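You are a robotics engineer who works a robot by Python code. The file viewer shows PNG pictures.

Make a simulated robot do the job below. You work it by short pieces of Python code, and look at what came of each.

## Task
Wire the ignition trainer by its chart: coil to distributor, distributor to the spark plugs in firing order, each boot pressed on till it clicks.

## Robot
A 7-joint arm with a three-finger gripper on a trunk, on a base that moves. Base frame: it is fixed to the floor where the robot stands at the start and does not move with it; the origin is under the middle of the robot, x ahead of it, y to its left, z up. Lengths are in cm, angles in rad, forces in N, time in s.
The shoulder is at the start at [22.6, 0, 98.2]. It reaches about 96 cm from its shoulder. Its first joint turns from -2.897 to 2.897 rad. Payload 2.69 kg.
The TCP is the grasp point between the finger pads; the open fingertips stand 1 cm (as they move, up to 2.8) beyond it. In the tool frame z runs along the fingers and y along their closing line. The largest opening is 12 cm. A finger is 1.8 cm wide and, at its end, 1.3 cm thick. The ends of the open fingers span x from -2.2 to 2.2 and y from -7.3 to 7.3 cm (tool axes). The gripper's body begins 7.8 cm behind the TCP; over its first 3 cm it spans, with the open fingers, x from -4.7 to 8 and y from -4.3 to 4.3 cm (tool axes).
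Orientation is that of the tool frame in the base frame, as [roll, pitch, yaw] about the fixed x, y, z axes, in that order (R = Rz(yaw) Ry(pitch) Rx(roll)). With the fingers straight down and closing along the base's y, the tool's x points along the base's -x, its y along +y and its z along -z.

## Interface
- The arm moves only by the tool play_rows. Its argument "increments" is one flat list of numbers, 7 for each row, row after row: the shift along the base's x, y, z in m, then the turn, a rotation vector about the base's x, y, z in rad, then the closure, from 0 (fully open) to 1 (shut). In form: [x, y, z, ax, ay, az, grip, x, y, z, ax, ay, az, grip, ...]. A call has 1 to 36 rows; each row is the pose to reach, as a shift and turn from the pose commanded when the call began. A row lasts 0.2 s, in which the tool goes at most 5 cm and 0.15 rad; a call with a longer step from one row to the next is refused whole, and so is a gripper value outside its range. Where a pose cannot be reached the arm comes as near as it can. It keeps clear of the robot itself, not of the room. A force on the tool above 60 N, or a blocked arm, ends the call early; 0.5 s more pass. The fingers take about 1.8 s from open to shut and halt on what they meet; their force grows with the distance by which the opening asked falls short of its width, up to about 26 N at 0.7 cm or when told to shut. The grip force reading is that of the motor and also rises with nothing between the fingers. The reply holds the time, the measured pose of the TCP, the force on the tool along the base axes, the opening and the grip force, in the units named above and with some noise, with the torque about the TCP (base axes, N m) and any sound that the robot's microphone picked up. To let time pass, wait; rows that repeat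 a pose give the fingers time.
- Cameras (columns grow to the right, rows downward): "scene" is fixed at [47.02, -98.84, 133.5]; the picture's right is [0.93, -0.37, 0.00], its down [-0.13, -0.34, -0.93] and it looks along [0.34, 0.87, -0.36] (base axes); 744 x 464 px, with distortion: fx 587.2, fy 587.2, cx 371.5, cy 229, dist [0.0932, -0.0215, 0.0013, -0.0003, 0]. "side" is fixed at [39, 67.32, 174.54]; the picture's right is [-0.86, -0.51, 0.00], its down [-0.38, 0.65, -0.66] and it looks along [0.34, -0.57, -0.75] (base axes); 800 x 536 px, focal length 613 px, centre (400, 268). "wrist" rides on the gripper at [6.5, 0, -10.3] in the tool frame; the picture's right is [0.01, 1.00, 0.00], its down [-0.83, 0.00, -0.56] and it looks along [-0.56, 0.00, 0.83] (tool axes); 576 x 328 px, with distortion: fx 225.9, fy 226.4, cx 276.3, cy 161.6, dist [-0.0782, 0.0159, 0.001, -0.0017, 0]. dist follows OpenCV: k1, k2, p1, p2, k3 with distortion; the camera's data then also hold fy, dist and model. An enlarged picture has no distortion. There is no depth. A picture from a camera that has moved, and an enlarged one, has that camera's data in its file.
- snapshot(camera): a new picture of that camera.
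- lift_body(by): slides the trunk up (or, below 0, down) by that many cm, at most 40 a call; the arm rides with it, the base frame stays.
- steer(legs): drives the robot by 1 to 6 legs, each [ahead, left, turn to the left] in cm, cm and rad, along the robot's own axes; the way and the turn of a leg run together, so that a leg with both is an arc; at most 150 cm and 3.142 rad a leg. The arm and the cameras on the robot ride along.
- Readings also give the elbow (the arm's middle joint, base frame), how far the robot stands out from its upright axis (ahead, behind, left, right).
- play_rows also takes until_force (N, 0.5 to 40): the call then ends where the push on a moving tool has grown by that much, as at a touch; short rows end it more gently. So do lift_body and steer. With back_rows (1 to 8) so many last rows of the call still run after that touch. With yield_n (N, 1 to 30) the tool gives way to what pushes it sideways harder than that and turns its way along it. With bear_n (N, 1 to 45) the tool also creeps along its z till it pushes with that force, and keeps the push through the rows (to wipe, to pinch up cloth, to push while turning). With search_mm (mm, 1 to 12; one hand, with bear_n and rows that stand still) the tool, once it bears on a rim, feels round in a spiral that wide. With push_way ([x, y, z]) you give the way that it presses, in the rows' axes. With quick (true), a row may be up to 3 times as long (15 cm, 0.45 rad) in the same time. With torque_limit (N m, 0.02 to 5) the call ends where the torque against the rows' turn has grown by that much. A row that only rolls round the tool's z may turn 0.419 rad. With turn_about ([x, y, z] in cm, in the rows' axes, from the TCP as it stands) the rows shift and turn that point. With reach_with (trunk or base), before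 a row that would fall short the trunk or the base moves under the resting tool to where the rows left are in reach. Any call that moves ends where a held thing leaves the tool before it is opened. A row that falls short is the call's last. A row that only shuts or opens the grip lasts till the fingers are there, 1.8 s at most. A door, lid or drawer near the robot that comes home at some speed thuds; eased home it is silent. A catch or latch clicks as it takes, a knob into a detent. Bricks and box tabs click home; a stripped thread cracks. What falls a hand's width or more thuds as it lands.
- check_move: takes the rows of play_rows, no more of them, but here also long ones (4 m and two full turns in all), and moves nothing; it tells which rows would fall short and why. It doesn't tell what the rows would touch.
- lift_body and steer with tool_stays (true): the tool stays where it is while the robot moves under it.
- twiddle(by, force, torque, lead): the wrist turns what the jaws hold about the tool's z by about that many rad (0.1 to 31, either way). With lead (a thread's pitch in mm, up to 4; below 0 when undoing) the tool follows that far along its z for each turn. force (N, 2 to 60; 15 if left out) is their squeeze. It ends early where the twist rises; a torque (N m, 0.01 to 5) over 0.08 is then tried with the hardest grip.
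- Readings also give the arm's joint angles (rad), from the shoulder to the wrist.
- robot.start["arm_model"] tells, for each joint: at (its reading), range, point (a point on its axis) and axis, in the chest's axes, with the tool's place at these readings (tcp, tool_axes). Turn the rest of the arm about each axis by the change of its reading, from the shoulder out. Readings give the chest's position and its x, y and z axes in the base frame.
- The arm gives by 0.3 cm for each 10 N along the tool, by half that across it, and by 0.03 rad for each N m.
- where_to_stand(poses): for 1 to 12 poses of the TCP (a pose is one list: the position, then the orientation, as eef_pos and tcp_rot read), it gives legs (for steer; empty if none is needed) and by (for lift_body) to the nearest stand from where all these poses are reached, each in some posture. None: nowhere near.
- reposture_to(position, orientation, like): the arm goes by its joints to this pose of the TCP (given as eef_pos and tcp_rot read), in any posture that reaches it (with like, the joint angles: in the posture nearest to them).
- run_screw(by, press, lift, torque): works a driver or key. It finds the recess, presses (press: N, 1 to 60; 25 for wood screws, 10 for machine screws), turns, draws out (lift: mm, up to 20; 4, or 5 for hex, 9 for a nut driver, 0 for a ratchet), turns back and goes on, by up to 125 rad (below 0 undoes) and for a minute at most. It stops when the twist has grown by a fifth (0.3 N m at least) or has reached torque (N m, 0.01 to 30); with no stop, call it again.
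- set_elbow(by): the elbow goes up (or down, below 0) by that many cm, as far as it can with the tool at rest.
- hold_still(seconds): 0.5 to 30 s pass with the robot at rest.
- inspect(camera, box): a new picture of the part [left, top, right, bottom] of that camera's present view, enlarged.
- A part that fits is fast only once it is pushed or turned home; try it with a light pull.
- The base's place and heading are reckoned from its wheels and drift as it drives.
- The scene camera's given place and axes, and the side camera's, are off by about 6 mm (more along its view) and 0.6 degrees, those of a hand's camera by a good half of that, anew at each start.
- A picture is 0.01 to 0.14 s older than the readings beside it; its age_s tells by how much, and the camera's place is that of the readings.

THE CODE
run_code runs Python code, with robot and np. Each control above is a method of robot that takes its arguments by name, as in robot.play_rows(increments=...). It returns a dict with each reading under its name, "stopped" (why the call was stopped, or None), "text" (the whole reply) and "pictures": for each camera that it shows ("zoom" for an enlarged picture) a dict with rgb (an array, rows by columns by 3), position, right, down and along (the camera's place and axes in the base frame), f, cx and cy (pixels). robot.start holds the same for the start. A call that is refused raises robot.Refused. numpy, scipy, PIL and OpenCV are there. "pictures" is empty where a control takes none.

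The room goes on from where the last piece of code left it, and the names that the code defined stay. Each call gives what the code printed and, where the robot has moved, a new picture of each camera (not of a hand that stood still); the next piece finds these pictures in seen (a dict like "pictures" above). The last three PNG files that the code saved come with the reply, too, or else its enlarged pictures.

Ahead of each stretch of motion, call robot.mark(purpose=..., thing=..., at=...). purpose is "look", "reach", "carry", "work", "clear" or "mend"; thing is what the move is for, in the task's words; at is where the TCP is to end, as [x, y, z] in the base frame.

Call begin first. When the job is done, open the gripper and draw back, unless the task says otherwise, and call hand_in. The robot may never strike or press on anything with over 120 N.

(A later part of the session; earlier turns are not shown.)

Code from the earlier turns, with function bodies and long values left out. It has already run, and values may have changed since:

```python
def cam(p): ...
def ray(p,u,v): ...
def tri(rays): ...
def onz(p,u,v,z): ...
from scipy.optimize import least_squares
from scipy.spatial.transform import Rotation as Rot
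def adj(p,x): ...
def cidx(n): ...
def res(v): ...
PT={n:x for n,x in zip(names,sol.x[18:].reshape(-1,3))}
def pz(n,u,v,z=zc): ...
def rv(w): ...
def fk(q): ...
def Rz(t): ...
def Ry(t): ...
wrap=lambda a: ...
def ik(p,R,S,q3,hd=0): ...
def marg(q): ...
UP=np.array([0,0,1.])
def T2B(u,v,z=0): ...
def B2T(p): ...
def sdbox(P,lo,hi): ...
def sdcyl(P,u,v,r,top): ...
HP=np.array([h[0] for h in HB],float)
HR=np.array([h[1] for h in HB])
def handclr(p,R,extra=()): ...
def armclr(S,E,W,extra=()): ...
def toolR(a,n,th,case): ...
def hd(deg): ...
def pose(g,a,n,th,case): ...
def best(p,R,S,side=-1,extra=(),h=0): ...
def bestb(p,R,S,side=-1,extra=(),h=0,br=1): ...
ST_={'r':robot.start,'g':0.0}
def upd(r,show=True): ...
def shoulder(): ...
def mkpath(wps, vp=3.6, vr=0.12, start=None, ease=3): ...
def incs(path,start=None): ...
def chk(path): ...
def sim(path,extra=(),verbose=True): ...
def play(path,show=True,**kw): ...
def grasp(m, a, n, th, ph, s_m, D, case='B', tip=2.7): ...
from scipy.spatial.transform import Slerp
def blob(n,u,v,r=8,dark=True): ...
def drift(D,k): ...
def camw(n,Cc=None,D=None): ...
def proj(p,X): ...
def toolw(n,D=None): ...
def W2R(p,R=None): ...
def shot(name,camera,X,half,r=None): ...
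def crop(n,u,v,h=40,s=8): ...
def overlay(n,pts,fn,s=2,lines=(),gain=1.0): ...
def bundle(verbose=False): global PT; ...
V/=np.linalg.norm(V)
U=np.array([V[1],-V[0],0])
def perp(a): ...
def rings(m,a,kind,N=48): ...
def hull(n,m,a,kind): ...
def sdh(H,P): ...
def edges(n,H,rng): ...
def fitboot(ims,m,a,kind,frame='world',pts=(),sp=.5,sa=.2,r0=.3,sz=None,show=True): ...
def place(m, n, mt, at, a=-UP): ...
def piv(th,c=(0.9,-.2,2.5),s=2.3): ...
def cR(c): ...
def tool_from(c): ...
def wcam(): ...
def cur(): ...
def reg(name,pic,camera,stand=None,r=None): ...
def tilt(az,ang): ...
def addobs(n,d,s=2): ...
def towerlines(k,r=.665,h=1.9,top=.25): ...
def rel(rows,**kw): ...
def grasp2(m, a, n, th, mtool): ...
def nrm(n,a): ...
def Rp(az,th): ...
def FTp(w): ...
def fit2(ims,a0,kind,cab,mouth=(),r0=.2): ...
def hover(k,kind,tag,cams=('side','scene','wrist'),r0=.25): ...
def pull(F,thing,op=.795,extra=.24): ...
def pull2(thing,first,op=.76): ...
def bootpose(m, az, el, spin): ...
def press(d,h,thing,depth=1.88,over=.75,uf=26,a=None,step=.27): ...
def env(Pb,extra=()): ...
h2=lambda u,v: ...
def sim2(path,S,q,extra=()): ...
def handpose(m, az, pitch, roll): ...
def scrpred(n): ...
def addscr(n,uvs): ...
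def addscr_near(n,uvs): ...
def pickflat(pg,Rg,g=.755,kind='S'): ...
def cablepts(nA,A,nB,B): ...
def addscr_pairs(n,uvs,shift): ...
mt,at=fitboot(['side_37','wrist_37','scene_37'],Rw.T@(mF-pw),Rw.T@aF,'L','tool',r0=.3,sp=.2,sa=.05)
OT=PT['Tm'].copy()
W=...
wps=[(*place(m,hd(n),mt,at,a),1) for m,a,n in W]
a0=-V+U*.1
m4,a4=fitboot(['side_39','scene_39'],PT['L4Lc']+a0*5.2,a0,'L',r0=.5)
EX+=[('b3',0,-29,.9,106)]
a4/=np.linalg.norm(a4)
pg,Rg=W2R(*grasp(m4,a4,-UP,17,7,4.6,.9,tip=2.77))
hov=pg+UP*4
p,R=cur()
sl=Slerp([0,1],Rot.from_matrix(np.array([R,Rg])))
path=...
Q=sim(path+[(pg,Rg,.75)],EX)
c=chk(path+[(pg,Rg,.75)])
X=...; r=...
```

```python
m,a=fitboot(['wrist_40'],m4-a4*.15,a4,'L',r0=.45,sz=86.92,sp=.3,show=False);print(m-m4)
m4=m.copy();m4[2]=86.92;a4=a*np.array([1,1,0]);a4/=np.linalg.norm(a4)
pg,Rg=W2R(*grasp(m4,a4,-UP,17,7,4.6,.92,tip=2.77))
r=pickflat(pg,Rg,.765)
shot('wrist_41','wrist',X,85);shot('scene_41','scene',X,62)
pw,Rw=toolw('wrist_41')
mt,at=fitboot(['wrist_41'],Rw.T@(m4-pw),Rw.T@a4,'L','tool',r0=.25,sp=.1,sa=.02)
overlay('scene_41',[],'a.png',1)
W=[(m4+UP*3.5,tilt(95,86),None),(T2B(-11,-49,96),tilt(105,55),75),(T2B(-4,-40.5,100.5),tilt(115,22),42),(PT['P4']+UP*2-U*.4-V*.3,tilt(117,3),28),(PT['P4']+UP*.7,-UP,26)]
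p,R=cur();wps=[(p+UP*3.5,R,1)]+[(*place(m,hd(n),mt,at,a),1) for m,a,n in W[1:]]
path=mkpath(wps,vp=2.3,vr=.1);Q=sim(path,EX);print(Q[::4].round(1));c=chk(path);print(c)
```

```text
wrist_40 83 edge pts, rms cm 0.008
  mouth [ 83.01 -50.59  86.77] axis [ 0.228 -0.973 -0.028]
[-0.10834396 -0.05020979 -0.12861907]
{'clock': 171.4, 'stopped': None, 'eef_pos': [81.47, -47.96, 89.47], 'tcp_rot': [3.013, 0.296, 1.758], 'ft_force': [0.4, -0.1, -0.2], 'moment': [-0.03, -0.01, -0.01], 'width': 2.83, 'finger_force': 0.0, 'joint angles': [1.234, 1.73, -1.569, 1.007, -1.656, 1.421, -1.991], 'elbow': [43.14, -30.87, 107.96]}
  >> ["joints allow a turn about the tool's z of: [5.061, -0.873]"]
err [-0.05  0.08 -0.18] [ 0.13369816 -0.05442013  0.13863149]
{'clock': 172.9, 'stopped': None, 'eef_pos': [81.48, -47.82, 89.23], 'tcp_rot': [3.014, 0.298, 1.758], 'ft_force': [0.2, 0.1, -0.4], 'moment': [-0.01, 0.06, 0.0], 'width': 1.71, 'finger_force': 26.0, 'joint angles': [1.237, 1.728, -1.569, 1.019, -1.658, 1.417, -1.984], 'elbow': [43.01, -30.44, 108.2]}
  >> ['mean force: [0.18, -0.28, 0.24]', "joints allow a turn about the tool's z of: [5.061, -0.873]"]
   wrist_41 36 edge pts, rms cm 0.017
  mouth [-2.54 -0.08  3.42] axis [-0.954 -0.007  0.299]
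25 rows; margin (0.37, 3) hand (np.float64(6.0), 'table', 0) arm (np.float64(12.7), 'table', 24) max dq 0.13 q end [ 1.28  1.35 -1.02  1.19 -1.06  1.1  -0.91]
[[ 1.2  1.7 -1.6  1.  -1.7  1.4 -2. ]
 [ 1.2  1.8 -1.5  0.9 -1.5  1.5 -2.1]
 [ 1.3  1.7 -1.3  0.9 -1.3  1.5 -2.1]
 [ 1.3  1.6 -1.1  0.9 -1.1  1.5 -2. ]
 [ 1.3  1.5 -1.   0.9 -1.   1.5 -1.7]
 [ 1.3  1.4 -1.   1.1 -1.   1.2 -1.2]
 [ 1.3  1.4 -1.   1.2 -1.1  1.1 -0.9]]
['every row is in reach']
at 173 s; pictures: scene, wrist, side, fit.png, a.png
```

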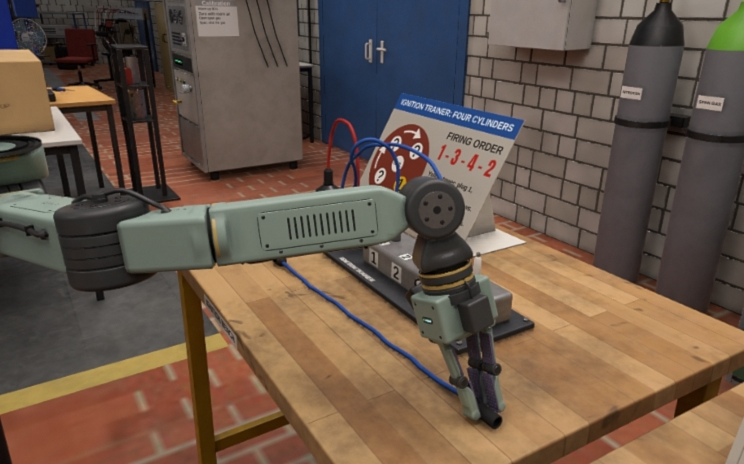

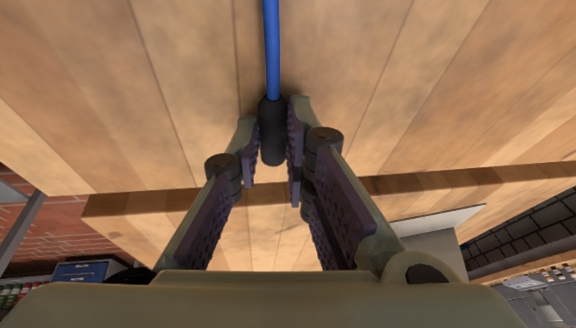

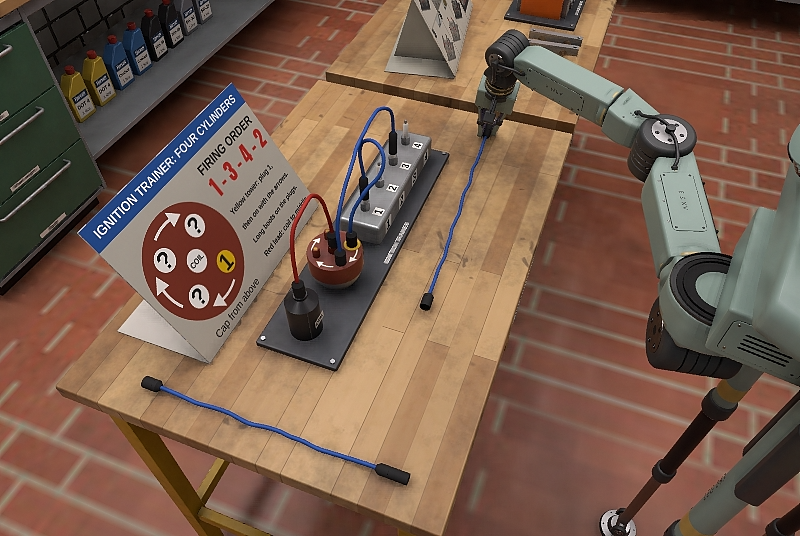

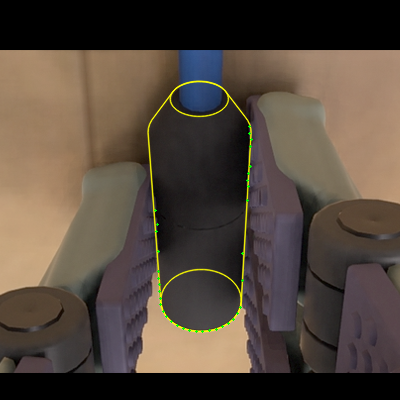

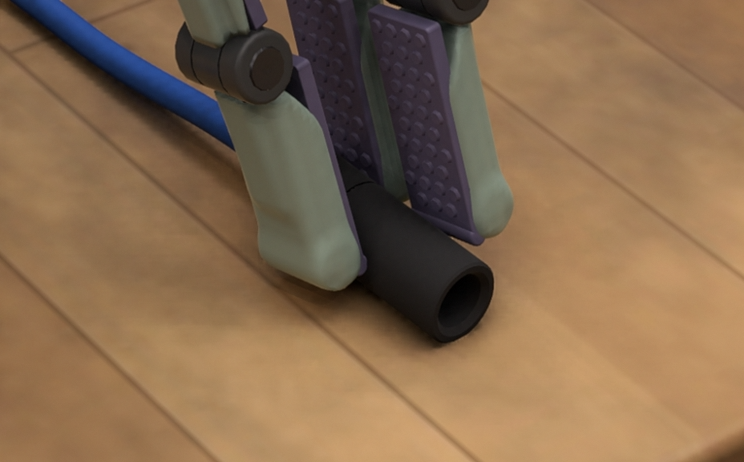

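```python
robot.mark(purpose='carry',thing='long boot to spark plug 4',at=[float(x) for x in wps[-1][0]])
r=play(path+[path[-1]]*2);m,a,mt2,at2=hover('P4','L','_42',r0=.35)
```

```text
{'clock': 178.4, 'stopped': None, 'eef_pos': [91.06, -30.04, 101.95], 'tcp_rot': [3.108, -1.27, 0.65], 'ft_force': [0.9, 0.6, -0.6], 'moment': [-0.03, 0.01, 0.02], 'width': 1.71, 'finger_force': 25.7, 'joint angles': [1.321, 1.41, -1.131, 1.187, -0.932, 1.047, -0.963], 'elbow': [40.11, -32.27, 98.24]}
  >> ['mean force: [0.07, -0.48, -0.43]', "joints allow a turn about the tool's z of: [4.887, -2.094]"]
   side_42 43 edge pts, rms cm 0.012
   scene_42 17 edge pts, rms cm 0.027
   wrist_42 44 edge pts, rms cm 0.016
  mouth [ 93.49 -28.03  98.66] axis [-0.004 -0.008 -1.   ]
off [-0.11 -0.12  0.6 ] tool [-2.59 -0.06  3.42] [-0.957 -0.005  0.29 ]
at 179 s; pictures: scene, wrist, side, fit.png, a.png
```

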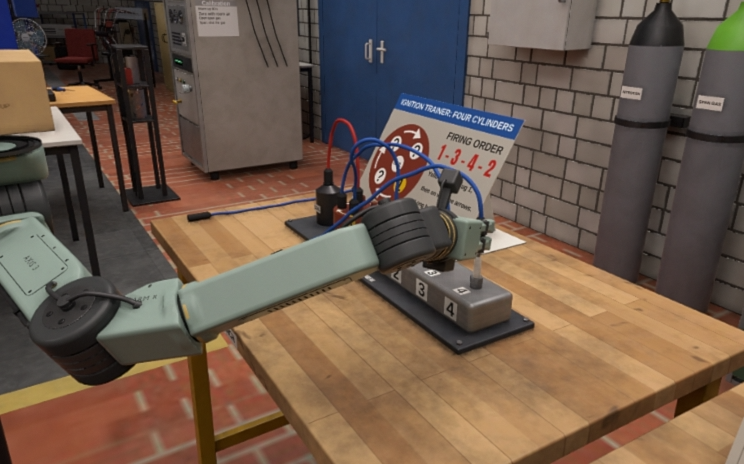

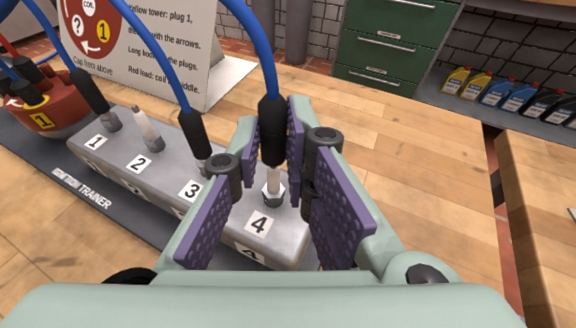

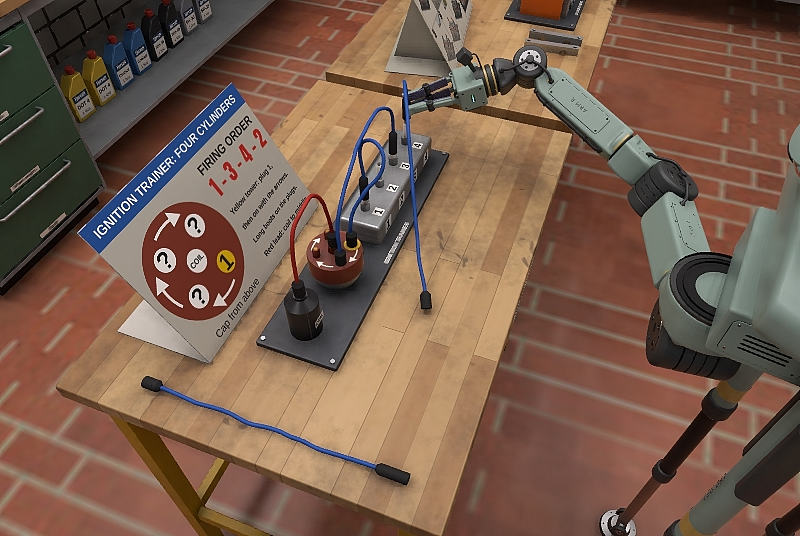

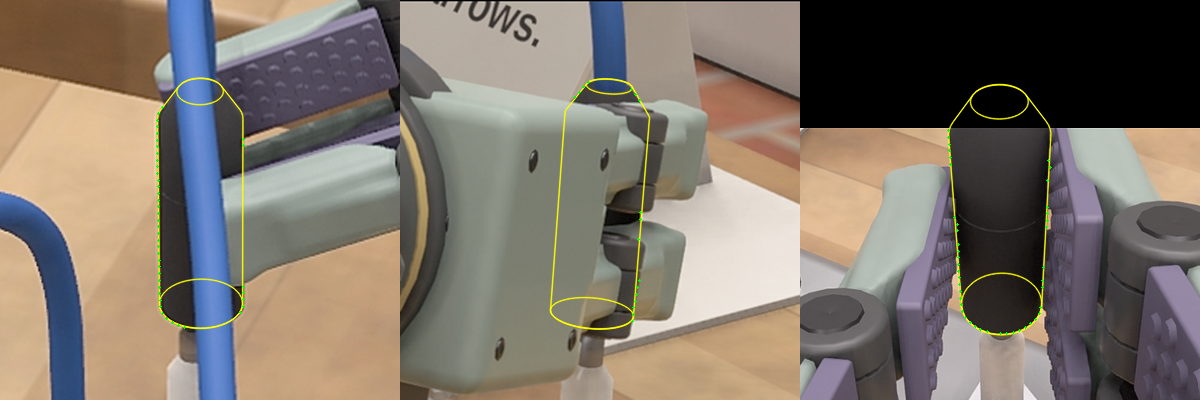

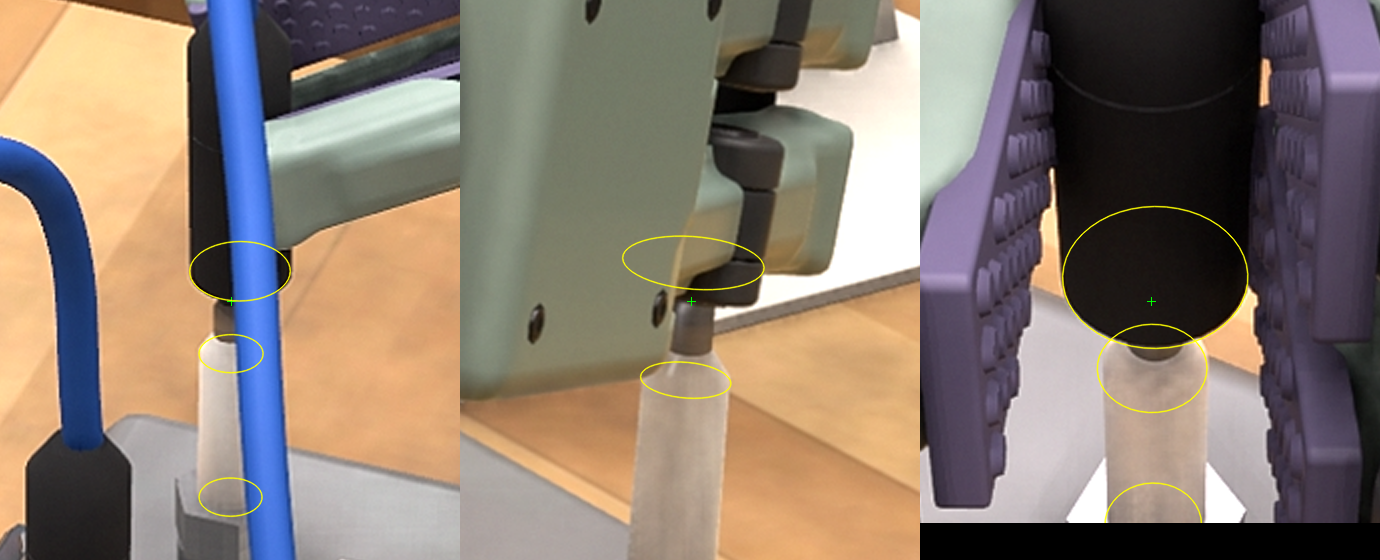

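```python
r=press([.12,.09,0],.6,'press the long boot on spark plug 4',depth=3.1,over=1.2,uf=18)
if 'snap' in r['text']:
    ok=pull2('long boot on spark plug 4',.48,.76);print(ok)
X=T2B(-17.7,0,88);shot('side_43','side',X,66);shot('scene_43','scene',X,62)
```

```text
{'clock': 183.3, 'stopped': "stopped in row 21: the force on the tool changed by as much as was asked; the commanded pose now lies on the row's line, as far along as the tool got", 'eef_pos': [91.21, -29.91, 98.5], 'tcp_rot': [3.077, -1.291, 0.679], 'ft_force': [-1.2, 0.0, 2.2], 'moment': [0.02, -0.02, 0.02], 'width': 1.71, 'finger_force': 26.1, 'joint angles': [1.33, 1.333, -1.141, 1.208, -0.949, 1.016, -1.021], 'elbow': [39.33, -31.78, 95.39]}
  >> ["joints allow a turn about the tool's z of: [4.887, -2.094]", 'heard: snap', "stopped in row 21: the force on the tool changed by as much as was asked; the commanded pose now lies on the row's line, as far along as the tool got"]
sank 3.45 of 3.7
{'clock': 184.4, 'stopped': None, 'eef_pos': [91.24, -29.91, 98.53], 'tcp_rot': [3.092, -1.283, 0.668], 'ft_force': [-3.8, 1.9, -3.7], 'moment': [-0.05, 0.12, 0.11], 'width': 1.71, 'finger_force': 26.6, 'joint angles': [1.328, 1.34, -1.143, 1.204, -0.949, 1.023, -1.014], 'elbow': [39.8, -31.97, 96.12]}
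  >> ['mean force: [-4.0, 1.42, -4.52]', "joints allow a turn about the tool's z of: [4.887, -2.094]"]
{'clock': 185.3, 'stopped': None, 'eef_pos': [91.24, -30.02, 98.58], 'tcp_rot': [3.078, -1.293, 0.679], 'ft_force': [0.1, 0.2, -0.5], 'moment': [-0.04, -0.02, 0.0], 'width': 2.82, 'finger_force': 0.0, 'joint angles': [1.325, 1.335, -1.138, 1.199, -0.946, 1.021, -1.025], 'elbow': [39.69, -31.63, 95.64]}
  >> ['mean force: [0.1, 0.23, 0.25]', "joints allow a turn about the tool's z of: [4.887, -2.094]"]
True
at 185 s; pictures: scene, wrist, side, 577_zoom.png, 580_zoom.png
```

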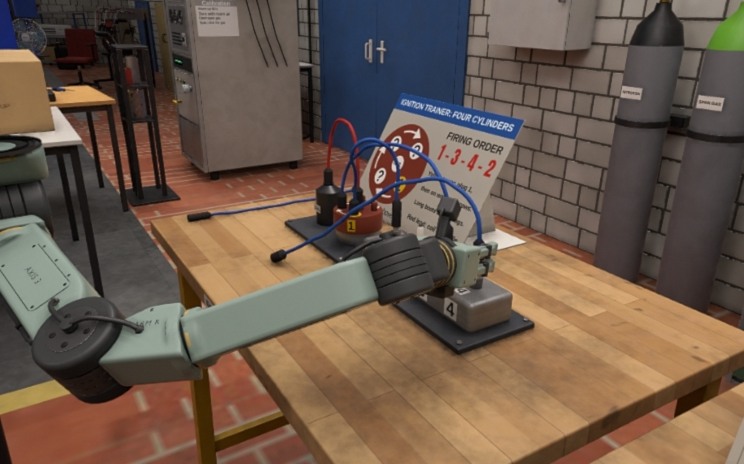

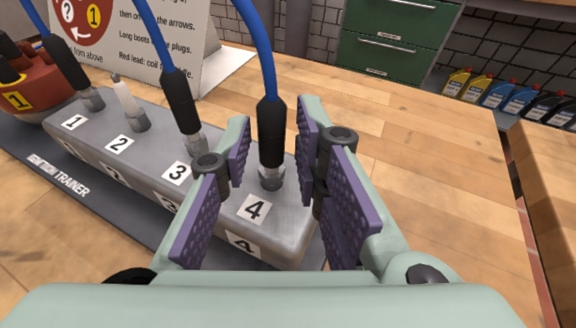

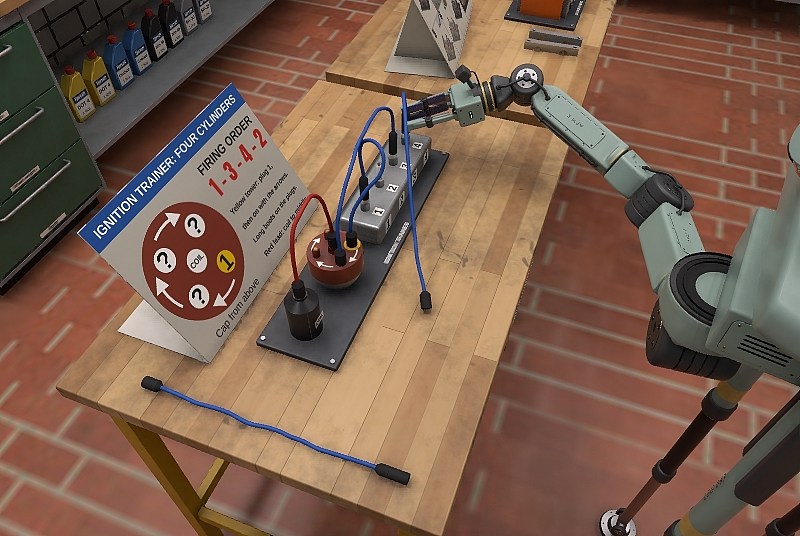

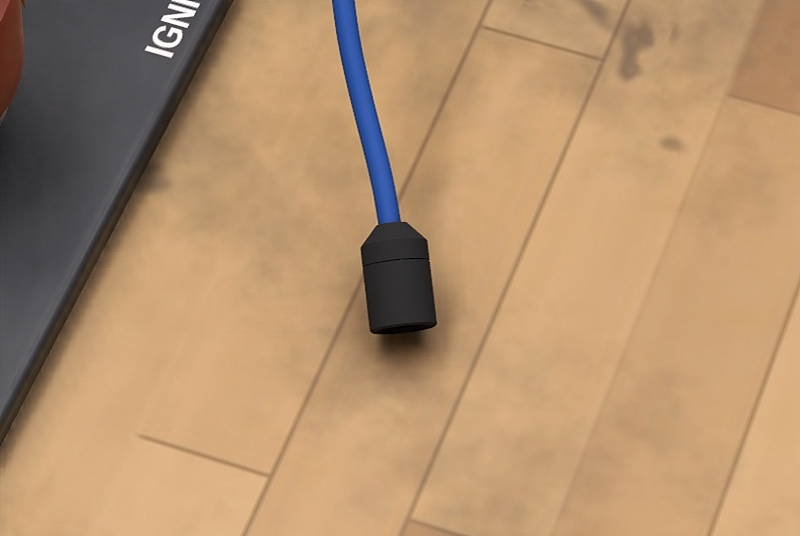

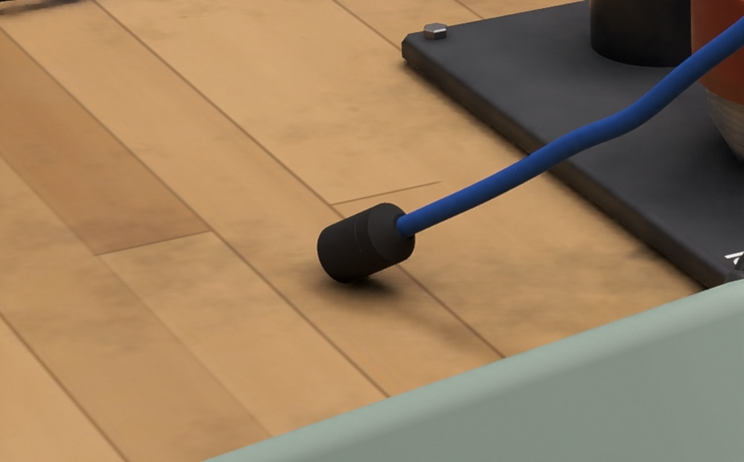

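```python
mF,aF=fit2(['scene_43','side_43'],np.array([-.5,.7,-.5]),'S',{'scene_43':(403,226),'side_43':(388.5,224)},{'side_43':(403,327)},r0=.2)
print('pitch',np.degrees(np.arcsin(-aF[2])),'az',np.degrees(np.arctan2(aF@V,aF@U)))
X=T2B(0,-10,103);shot('side_44','side',X,190);shot('scene_44','scene',X,130)
overlay('side_44',[],'a.png',1);overlay('scene_44',[],'b.png',1)
```

```text
scene_43 69 edge pts, rms cm 0.013
   side_43 84 edge pts, rms cm 0.021
  mouth [69.42  6.4  86.8 ] axis [-0.517  0.689 -0.507]
  T [-18.27   1.31  86.8 ] tool [ -9.76 -42.24   5.56] [-0.48  -0.87   0.115]
pitch 30.496967177781972 az 117.42127919322228
at 185 s; pictures: fit.png, a.png, b.png
```

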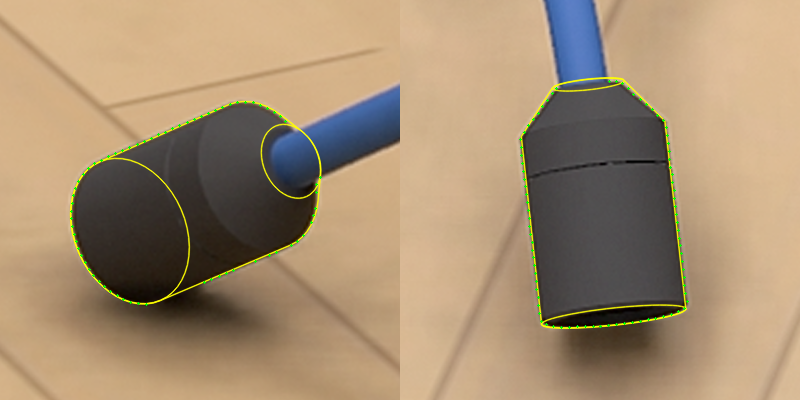

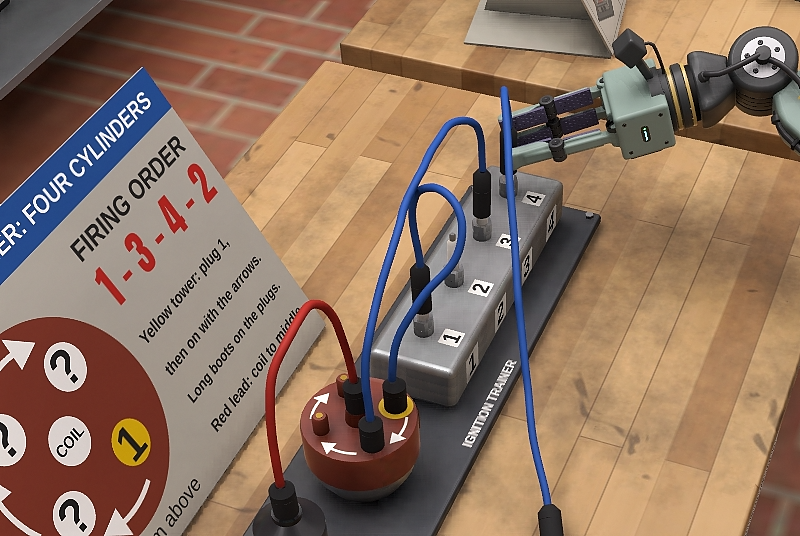

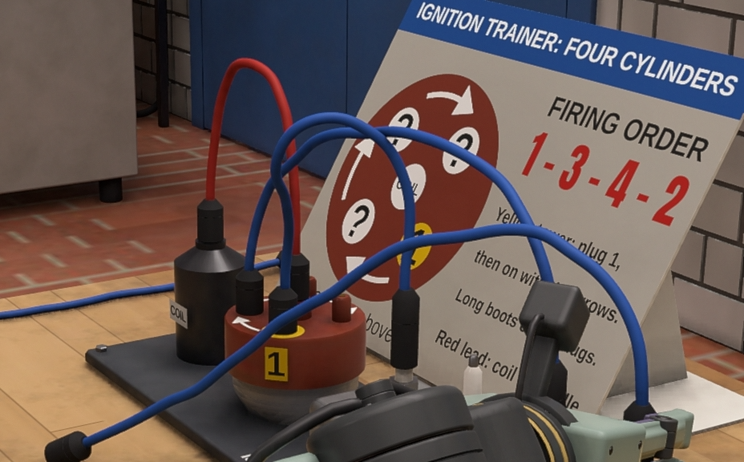

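```python
from scipy.interpolate import BSpline
def fitcable(p0,p1,L,tr,h=12,t0=UP,t1=UP):
    n=9;kn=np.r_[[0]*3,np.linspace(0,1,n-2),[1]*3];s=np.linspace(0,1,90);B=BSpline.design_matrix(s,kn,3).toarray()
    def cps(x):return np.vstack([p0,p0+t0*L/18,x.reshape(-1,3),p1+t1*L/18,p1])
    f=np.linspace(0,1,n)[2:-2];x0=np.array([p0+(p1-p0)*(.5-.5*np.cos(np.pi*k))+UP*h*np.sin(np.pi*k) for k in f]).ravel()
    cs={k:camw(k) for k in tr}
    def res(x):
        P=B@cps(x);r=[]
        for k,pts in tr.items():
            uv=proj(cs[k],P);A=uv[:-1];D=uv[1:]-A;q=np.array(pts,float)[:,None]-A[None];t=np.clip((q*D).sum(2)/(D*D).sum(1),0,1)
            r+=list(np.linalg.norm(q-t[...,None]*D,axis=2).min(1)/2.)
        d=np.linalg.norm(np.diff(P,axis=0),axis=1);r+=list((d-L/89)*6);r+=list(np.diff(P,2,axis=0).ravel()*4)
        return np.array(r)
    so=least_squares(res,x0,loss='soft_l1');return B@cps(so.x)
top=lambda k:PT[k]+UP*(2.1 if k[0]=='P' else 1.38)
CB={}
CB['red']=fitcable(top('Tm'),top('coil'),30,{'side_44':[(354,380),(346,350),(333,320),(317,303),(303,310),(288,335),(275,375),(270,420),(275,460)],'scene_44':[(296,240),(293,170),(289,120),(275,85),(258,67),(243,62),(231,72),(219,110),(212,160)]})
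CB['1']=fitcable(top('T1'),top('P1'),32,{'side_44':[(393,365),(400,332),(420,300),(448,265),(461,230),(453,203),(430,187),(417,197),(413,225),(416,250)],'scene_44':[(286,270),(288,220),(277,175),(281,145),(305,122),(335,117),(370,131),(397,160),(409,200),(408,260)]})
CB['3']=fitcable(top('Tb'),top('P3'),44,{'side_44':[(368,400),(367,360),(377,300),(392,245),(412,188),(432,148),(452,123),(470,122),(482,145)],'scene_44':[(250,255),(258,215),(278,175),(310,145),(345,132),(400,131),(450,146),(495,176),(525,215),(541,260)]},h=10)
for k,P in CB.items():print(k,B2T(P[::9]).round(1).tolist())
CP=lambda ks=None:np.concatenate([CB[k] for k in (ks or CB)])
def cabclr(p,R,ks=None):
    P=CP(ks);H=np.r_[HP,[[x,y,z] for x in(-1.4,1.4) for y in(1.7,) for z in(-1,2)],[[0,-1.7,-1],[0,-1.7,2]],[mt,mt-at*3]];Hr=np.r_[HR,[.9]*8]
    return round(float((np.linalg.norm((p+H@R.T)[:,None]-P[None],axis=2)-Hr[:,None]).min()-.35),1)
EX=[('t1',-2.4,-2.4,1.0,97.4),('tb',-2.4,2.4,1,97.4),('b1',0,-13.95,.9,100.2),('b3',0,-29,.9,100.2),('b4',0,-36.5,.9,100.2)]
mt=np.array([-1.5,-.05,2.95]);at=np.array([-.819,0,.574])
for n in(-110,-118,-126,-135):
    p,R=place(PT['Tc']-UP*1.5,hd(n),mt,at);print(n,handclr(p,R,EX),cabclr(p,R))
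    for st in((15,45),(20,55),(30,60),(30,72),(40,75)):
        b=bestb(p,R,np.array([22.6+st[0],st[1],103.3]),extra=EX);print('   ',st,None if b is None else (round(b[0],2),b[1].round(1).tolist(),b[2]))
```

```text
red [[0.0, 0.0, 98.8], [0.1, 0.3, 101.8], [0.4, 0.9, 104.8], [0.5, 1.7, 107.8], [0.5, 3.7, 110.1], [0.4, 6.5, 111.2], [0.3, 9.3, 110.4], [0.4, 11.4, 108.2], [0.4, 12.5, 105.3], [0.2, 12.9, 102.3]]
1 [[-2.4, -2.4, 97.4], [-2.5, -3.2, 100.7], [-3.7, -5.1, 103.9], [-5.5, -6.9, 106.8], [-4.8, -7.2, 109.1], [-2.4, -8.0, 110.4], [-1.2, -11.9, 109.8], [-1.5, -15.9, 107.5], [-2.1, -17.3, 104.4], [-1.0, -15.5, 102.2]]
3 [[-2.4, 2.4, 97.4], [-2.1, 1.5, 101.6], [-1.7, -1.0, 105.2], [-1.4, -4.7, 107.8], [-1.1, -8.8, 109.4], [-0.6, -13.1, 110.3], [-0.2, -17.6, 110.4], [-0.0, -22.0, 109.8], [-0.1, -25.9, 107.8], [-0.1, -28.3, 104.2]]
-110 (np.float64(0.4), 'coil') 0.4
    (15, 45) (np.float64(0.1), [0.9, 2.1, -2.0, 1.5, -1.8, 1.8, 2.1], (np.float64(9.7), 'coil'))
    (20, 55) (np.float64(0.19), [1.2, 2.0, -1.8, 1.5, -2.0, 1.8, 2.0], (np.float64(9.6), 'coil'))
    (30, 60) (np.float64(0.19), [1.5, 1.9, -1.7, 1.8, -2.1, 1.8, 1.9], (np.float64(9.5), 'coil'))
    (30, 72) (np.float64(0.35), [1.5, 1.8, -1.7, 1.5, -2.3, 1.6, 1.7], (np.float64(10.1), 'chart'))
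    (40, 75) (np.float64(0.37), [1.8, 1.7, -1.5, 1.6, -2.4, 1.6, 1.5], (np.float64(10.0), 'coil'))
-118 (np.float64(1.5), 'coil') 1.2
    (15, 45) (np.float64(0.08), [0.9, 2.0, -2.0, 1.3, -1.8, 1.9, 2.2], (np.float64(7.7), 'chart'))
    (20, 55) (np.float64(0.13), [1.1, 2.0, -2.0, 1.4, -1.9, 1.8, 2.1], (np.float64(7.7), 'chart'))
    (30, 60) (np.float64(0.13), [1.4, 2.0, -1.8, 1.7, -2.0, 1.8, 2.1], (np.float64(7.7), 'chart'))
    (30, 72) (np.float64(0.28), [1.4, 1.8, -1.7, 1.3, -2.3, 1.7, 1.7], (np.float64(7.7), 'chart'))
    (40, 75) (np.float64(0.33), [1.7, 1.8, -1.7, 1.5, -2.3, 1.6, 1.7], (np.float64(7.7), 'chart'))
-126 (np.float64(2.5), 'coil') 1.2
    (15, 45) (np.float64(0.08), [0.8, 2.0, -2.1, 1.2, -1.7, 1.9, 2.2], (np.float64(5.6), 'chart'))
    (20, 55) (np.float64(0.11), [1.0, 2.0, -2.0, 1.3, -1.9, 1.9, 2.1], (np.float64(5.6), 'chart'))
    (30, 60) (np.float64(0.11), [1.4, 2.0, -1.8, 1.6, -2.0, 1.9, 2.1], (np.float64(5.6), 'chart'))
    (30, 72) (np.float64(0.27), [1.3, 1.9, -1.8, 1.2, -2.1, 1.7, 1.8], (np.float64(5.6), 'chart'))
    (40, 75) (np.float64(0.25), [1.6, 1.8, -1.7, 1.4, -2.3, 1.8, 1.8], (np.float64(5.6), 'chart'))
-135 (np.float64(2.1), 'chart') 1.3
    (15, 45) (np.float64(0.09), [0.6, 2.1, -2.4, 1.0, -1.4, 1.9, 2.2], (np.float64(3.4), 'chart'))
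    (20, 55) (np.float64(0.11), [0.9, 2.1, -2.3, 1.1, -1.6, 1.8, 2.1], (np.float64(3.4), 'chart'))
    (30, 60) (np.float64(0.11), [1.2, 2.0, -2.0, 1.4, -1.8, 1.9, 2.2], (np.float64(3.4), 'chart'))
    (30, 72) (np.float64(0.23), [1.2, 1.9, -2.0, 1.0, -2.0, 1.8, 1.9], (np.float64(3.4), 'chart'))
    (40, 75) (np.float64(0.23), [1.5, 1.9, -1.8, 1.3, -2.1, 1.8, 1.9], (np.float64(3.4), 'chart'))
at 185 s; pictures: none, as the robot has not moved
```

```python
CB['4']=fitcable(top('P4'),mF-aF*3.25,50,{'side_44':[(508,130),(505,90),(509,150),(514,230),(520,330),(530,420),(543,480)],'scene_44':[(642,380),(634,330),(610,285),(570,248),(520,230),(460,236),(400,248),(340,285),(270,330),(200,385),(130,422)]},h=10,t1=-aF)
print(B2T(CB['4'][::9]).round(1).tolist())
pg,Rg=grasp2(mF,aF,nrm(-UP,aF),35,(-1.5,0,2.95));print(B2T(pg+FTp(3.0)@Rg.T).round(1)[:,2]);hov=pg-Rg[:,2]*5.5
p,R=cur();sl=Slerp([0,1],Rot.from_matrix(np.array([R,Rg])))
path=mkpath([(p-R[:,2]*4.2+UP*.3,sl(.03).as_matrix(),.75),(W2R(T2B(-17,-33,102)),sl(.4).as_matrix(),.74),(W2R(T2B(-22,-11,100.5)),sl(.85).as_matrix(),.73),(hov,Rg,.73)],vp=3.2,vr=.125)
Q=sim(path+[(pg,Rg,.75)],EX);print(Q[::3].round(1));print([cabclr(p_,R_) for p_,R_,g in path]);c=chk(path+[(pg,Rg,.75)]);print(c,pg)
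```

```text
[[-0.0, -36.5, 100.2], [-0.3, -35.0, 105.0], [-1.5, -31.3, 107.8], [-3.6, -26.6, 107.7], [-5.6, -22.3, 105.9], [-7.3, -18.5, 103.2], [-9.0, -14.8, 100.1], [-10.6, -11.3, 96.8], [-12.4, -7.9, 93.6], [-14.8, -4.5, 90.7]]
[87.1 87.1 86.7 86.7 87.  87.  86.8 86.8]
24 rows; margin (0.04, 13) hand (np.float64(5.6), 'block', 0) arm (np.float64(10.8), 'table', 0) max dq 0.19 q end [ 1.02  1.9  -1.49  2.01 -1.17  1.48  1.92]
[[ 1.3  1.3 -1.1  1.2 -1.   1.  -1. ]
 [ 1.5  1.4 -1.2  1.4 -1.   1.  -0.7]
 [ 1.7  1.7 -1.3  1.7 -1.   0.9 -0.2]
 [ 1.8  1.9 -1.3  1.9 -1.1  1.   0.3]
 [ 1.8  2.  -1.3  2.  -1.1  1.1  0.8]
 [ 1.6  2.1 -1.2  2.1 -1.   1.3  1.2]
 [ 1.3  2.1 -1.3  2.1 -1.   1.5  1.6]
 [ 1.   2.  -1.4  2.  -1.1  1.6  1.9]]
[1.1, 2.2, 4.1, 6.1, 7.9, 9.6, 11.1, 12.5, 13.3, 13.4, 13.2, 12.7, 12.0, 11.2, 10.5, 9.8, 9.1, 8.1, 6.5, 4.8, 3.7, 3.3, 3.1]
['every row is in reach'] [70.08724628  4.61114561 89.62615805]
at 185 s; pictures: scene, wrist, side
```

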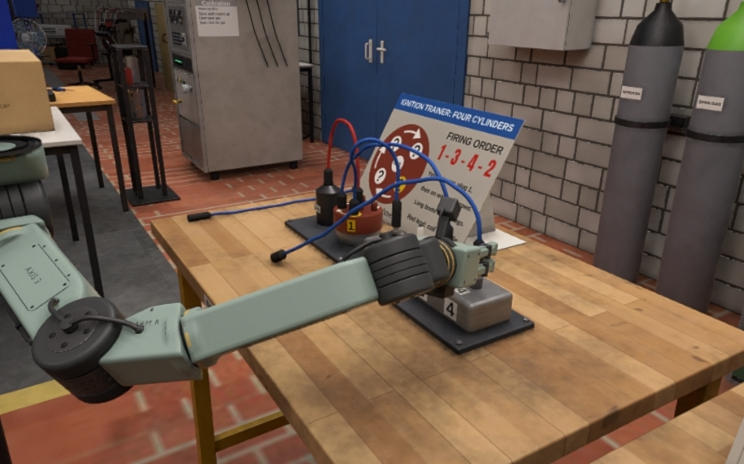

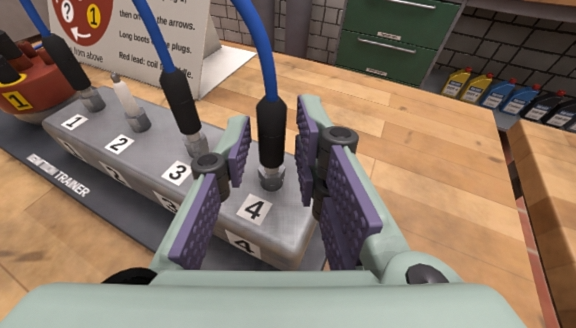

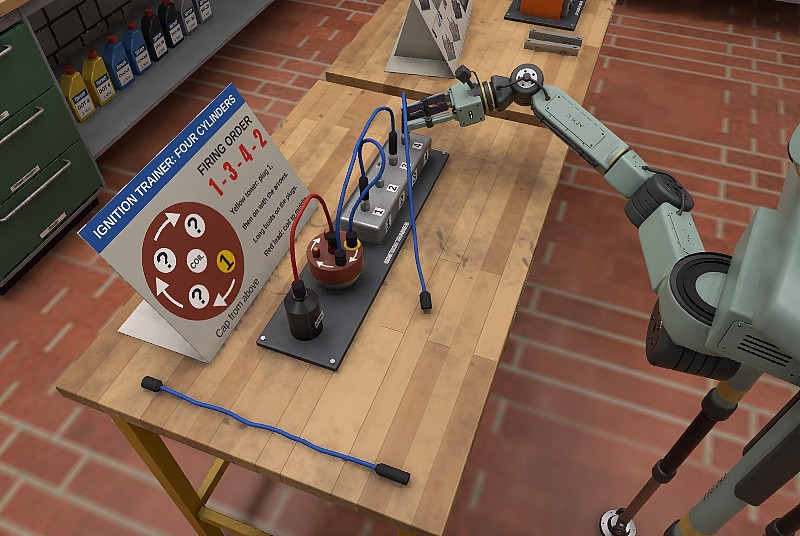

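```python
path=mkpath([(p-R[:,2]*4.2+UP*.3,sl(.03).as_matrix(),.75),(W2R(T2B(-15.5,-30,100)),sl(.4).as_matrix(),.74),(W2R(T2B(-21,-10,98.5)),sl(.85).as_matrix(),.73),(hov,Rg,.73)],vp=3.2,vr=.125)
Q=sim(path+[(pg,Rg,.75)],EX);print(min(cabclr(p_,R_) for p_,R_,g in path[2:]));c=chk(path+[(pg,Rg,.75)]);print(c);assert c[0].startswith('every')
robot.mark(purpose='reach',thing='lead for plug 4, short boot',at=[float(x) for x in pg])
r=play(path)
X=mF-aF*1.6
shot('side_45','side',X+UP,66);shot('wrist_45','wrist',X,85);shot('scene_45','scene',X+UP,62)
m,a=fitboot(['side_45','wrist_45','scene_45'],mF,aF,'S',r0=.3);print(m-mF)
mw,aw=fitboot(['wrist_45'],m,a,'S',r0=.3,sp=.15,sa=.02,show=False);print(mw-m)
```

```text
22 rows; margin (0.03, 12) hand (np.float64(5.6), 'block', 0) arm (np.float64(10.9), 'table', 0) max dq 0.22 q end [ 1.02  1.98 -1.54  2.01 -1.11  1.4   1.89]
3.1
['every row is in reach']
{'clock': 190.1, 'stopped': None, 'eef_pos': [70.31, 3.99, 95.33], 'tcp_rot': [3.137, 0.082, -0.934], 'ft_force': [0.8, -0.2, 0.3], 'moment': [-0.03, 0.04, 0.01], 'width': 3.15, 'finger_force': 0.0, 'joint angles': [1.028, 1.932, -1.375, 1.948, -1.086, 1.59, 1.895], 'elbow': [48.34, -24.98, 115.78]}
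  >> ["joints allow a turn about the tool's z of: [1.222, -5.061]"]
   side_45 84 edge pts, rms cm 0.033
   wrist_45 79 edge pts, rms cm 0.051
   scene_45 74 edge pts, rms cm 0.022
  mouth [69.45  6.42 86.79] axis [-0.532  0.678 -0.508]
[ 0.03399229  0.01218777 -0.0088052 ]
   wrist_45 81 edge pts, rms cm 0.007
  mouth [69.54  6.39 86.8 ] axis [-0.52   0.677 -0.521]
[ 0.09030553 -0.02162389  0.00597462]
at 190 s; pictures: scene, wrist, side, fit.png
```

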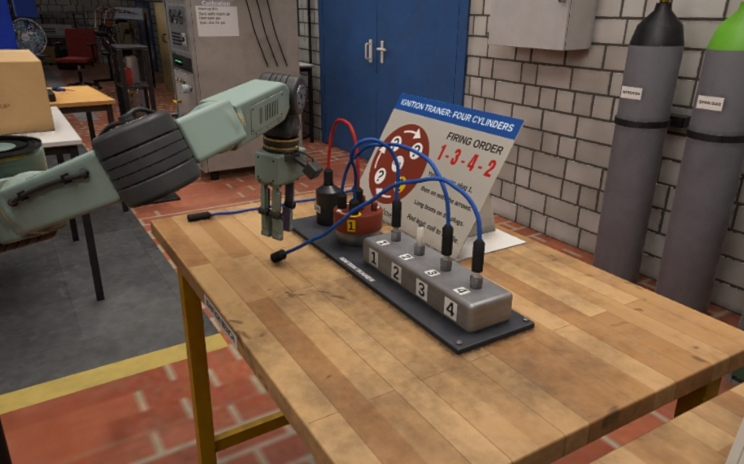

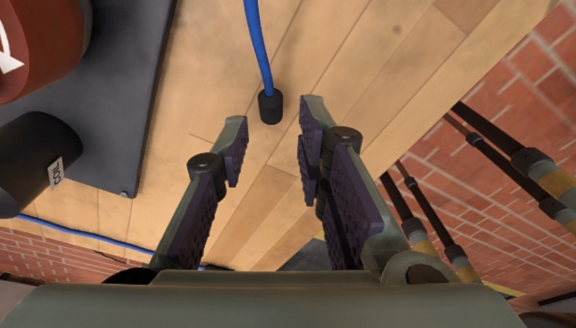

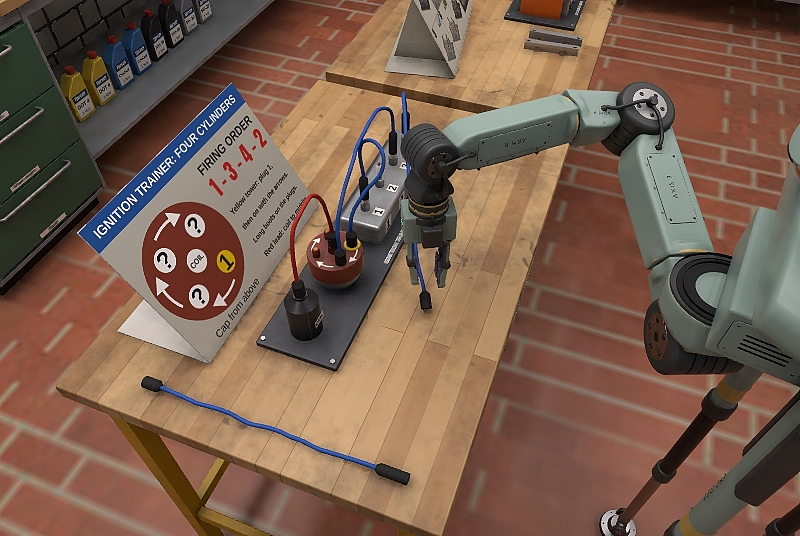

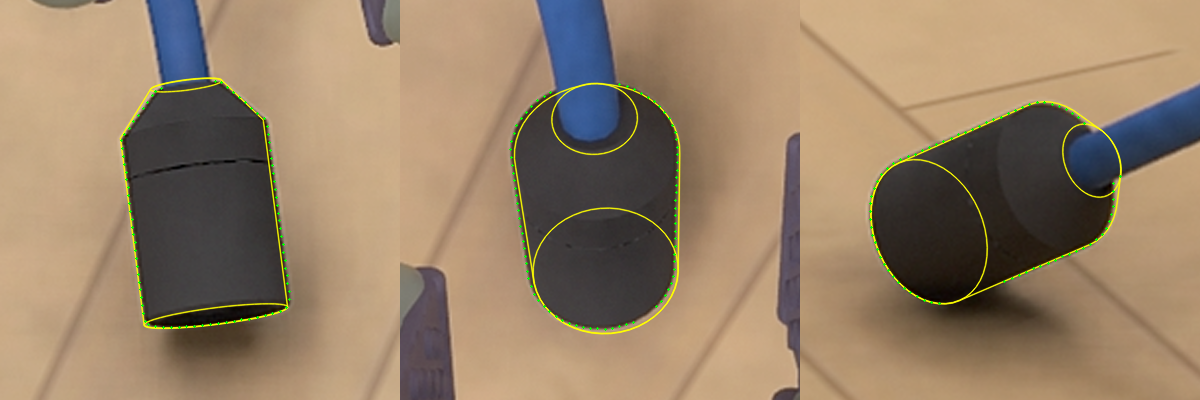

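```python
mF,aF=mw,a
pg,Rg=grasp2(mF,aF,nrm(-UP,aF),35,(-1.45,0,2.95))
def pickdeep(pg,Rg,g=.75):
    path=mkpath([(pg-Rg[:,2]*2.2,Rg,g-.01),(pg,Rg,g)],vp=1.3,vr=.06,ease=2)
    r=play(path+[path[-1]]);p,R=cur();e=pg-p;print('err',(R.T@e).round(2))
    assert np.linalg.norm(e)<.5 and abs(r['ft_force'][2])<5
    return rel([(e*.8,g),(e*.8,.83),(e*.8,1),(e*.8,1),(e*.8,1)])
r=pickdeep(pg,Rg)
shot('side_46','side',X,66);shot('wrist_46','wrist',X,80);shot('scene_46','scene',X,62)
pw,Rw=toolw('side_46')
mt,at=fitboot(['side_46','wrist_46'],Rw.T@(mF-pw),Rw.T@aF,'S','tool',r0=.3,sp=.2,sa=.05)
# plan the carry from the left stand
S,h=shoulder();p,R=cur();q=np.array(ST_['r']['joint angles']);lift=(p+UP*4,R,1)
for mv in(np.array([22.,64,0]),np.array([26.,68,0])):
    qq=q.copy();Qs=[]
    for s in np.linspace(0,1,30):
        d=np.array([mv[0]*s**2,mv[1]*s,0])
        c=[x for q3 in qq[2]+np.linspace(-.05,.05,3) for x in ik(lift[0],R,S+d,q3,h)];qq=min(c,key=lambda x:np.sum((x[0]-qq)**2))[0];Qs.append(qq)
    print(np.array(Qs)[::6].round(1),qq.round(1))
    W=[(T2B(-13,1,101),tilt(-72,38),-72),(T2B(-6,-.5,111.5),tilt(-82,20),-88),(T2B(2,-.5,113),tilt(-92,12),-104),(T2B(6.3,1.5,107),tilt(-98,5),-116),(T2B(4.2,3,100),tilt(-98,1),-119),(PT['Tc']+UP*.9,-UP,-119)]
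    wps=[(*place(m,hd(n),mt,at,a),1) for m,a,n in W]
    pa=mkpath(wps,vp=2.4,vr=.1,start=lift[:2]);Q2=sim2(pa,S+mv,qq,EX);print(Q2[::4].round(1));print([cabclr(p_,R_,['red','1','3']) for p_,R_,g in pa])
```

```text
{'clock': 191.8, 'stopped': None, 'eef_pos': [70.28, 4.67, 89.75], 'tcp_rot': [-3.14, 0.076, -0.904], 'ft_force': [-0.2, 0.1, 0.3], 'moment': [0.01, -0.03, 0.01], 'width': 2.99, 'finger_force': 0.1, 'joint angles': [1.012, 1.874, -1.473, 2.007, -1.182, 1.503, 1.901], 'elbow': [49.44, -25.23, 113.68]}
  >> ["joints allow a turn about the tool's z of: [1.222, -4.887]"]
err [-0.01  0.18  0.11]
{'clock': 193.2, 'stopped': None, 'eef_pos': [70.21, 4.53, 89.57], 'tcp_rot': [-3.14, 0.076, -0.904], 'ft_force': [0.4, 0.3, -1.2], 'moment': [0.01, -0.01, 0.0], 'width': 2.01, 'finger_force': 26.2, 'joint angles': [1.016, 1.874, -1.475, 2.012, -1.183, 1.499, 1.902], 'elbow': [49.23, -25.38, 113.56]}
  >> ['mean force: [0.25, -0.26, 0.46]', "joints allow a turn about the tool's z of: [1.222, -4.887]"]
   side_46 41 edge pts, rms cm 0.033
   wrist_46 35 edge pts, rms cm 0.019
  mouth [-1.54 -0.04  3.06] axis [-0.808 -0.026  0.589]
[[ 1.   2.  -1.4  2.  -1.1  1.5  1.9]
 [ 1.3  1.9 -1.4  1.9 -1.1  1.6  1.6]
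 [ 1.5  1.9 -1.4  1.8 -1.2  1.6  1.2]
 [ 1.7  1.8 -1.4  1.7 -1.2  1.7  0.9]
 [ 1.8  1.8 -1.4  1.4 -1.4  1.8  0.5]] [ 1.7  1.7 -1.4  0.9 -1.5  1.9  0.1]
25 rows; margin (0.08, 13) hand (np.float64(3.0), 'coil', 24) arm (np.float64(8.9), 'chart', 22) max dq 0.11 q end [ 1.37  1.87 -1.63  1.4  -2.18  1.86  1.76]
[[ 1.7  1.7 -1.4  0.9 -1.5  1.9  0.1]
 [ 1.8  1.8 -1.3  1.2 -1.5  1.7  0.4]
 [ 1.8  2.  -1.3  1.2 -1.5  1.6  0.6]
 [ 1.6  2.1 -1.4  1.1 -1.8  1.7  1. ]
 [ 1.2  2.1 -1.6  1.  -2.   1.8  1.3]
 [ 1.3  2.  -1.6  1.2 -2.1  1.9  1.7]
 [ 1.4  1.9 -1.6  1.4 -2.2  1.9  1.8]]
[5.3, 4.9, 4.7, 5.3, 6.4, 7.9, 7.4, 6.4, 5.9, 5.7, 5.5, 5.5, 4.8, 4.2, 4.0, 3.3, 2.5, 2.5, 2.5, 1.7, 1.4, 1.3, 1.0, 0.8, 0.7]
[[ 1.   2.  -1.4  2.  -1.1  1.5  1.9]
 [ 1.3  1.9 -1.4  1.9 -1.1  1.6  1.5]
 [ 1.6  1.9 -1.4  1.8 -1.2  1.7  1.2]
 [ 1.7  1.8 -1.4  1.6 -1.3  1.7  0.8]
 [ 1.8  1.8 -1.4  1.3 -1.4  1.8  0.4]] [ 1.7  1.7 -1.4  0.7 -1.6  1.9 -0.1]
25 rows; margin (0.11, 14) hand (np.float64(3.0), 'coil', 24) arm (np.float64(8.9), 'chart', 22) max dq 0.11 q end [ 1.48  1.79 -1.52  1.42 -2.3   1.85  1.65]
[[ 1.7  1.7 -1.4  0.7 -1.6  1.9 -0.1]
 [ 1.8  1.8 -1.3  1.  -1.5  1.7  0.2]
 [ 1.8  1.9 -1.3  1.1 -1.6  1.6  0.5]
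 [ 1.6  2.  -1.3  1.1 -1.8  1.6  0.9]
 [ 1.3  2.  -1.5  1.  -2.   1.7  1.2]
 [ 1.4  1.9 -1.5  1.3 -2.2  1.9  1.6]
 [ 1.5  1.8 -1.5  1.4 -2.3  1.9  1.7]]
[5.3, 4.9, 4.7, 5.3, 6.4, 7.9, 7.4, 6.4, 5.9, 5.7, 5.5, 5.5, 4.8, 4.2, 4.0, 3.3, 2.5, 2.5, 2.5, 1.7, 1.4, 1.3, 1.0, 0.8, 0.7]
at 193 s; pictures: scene, wrist, side, fit.png
```

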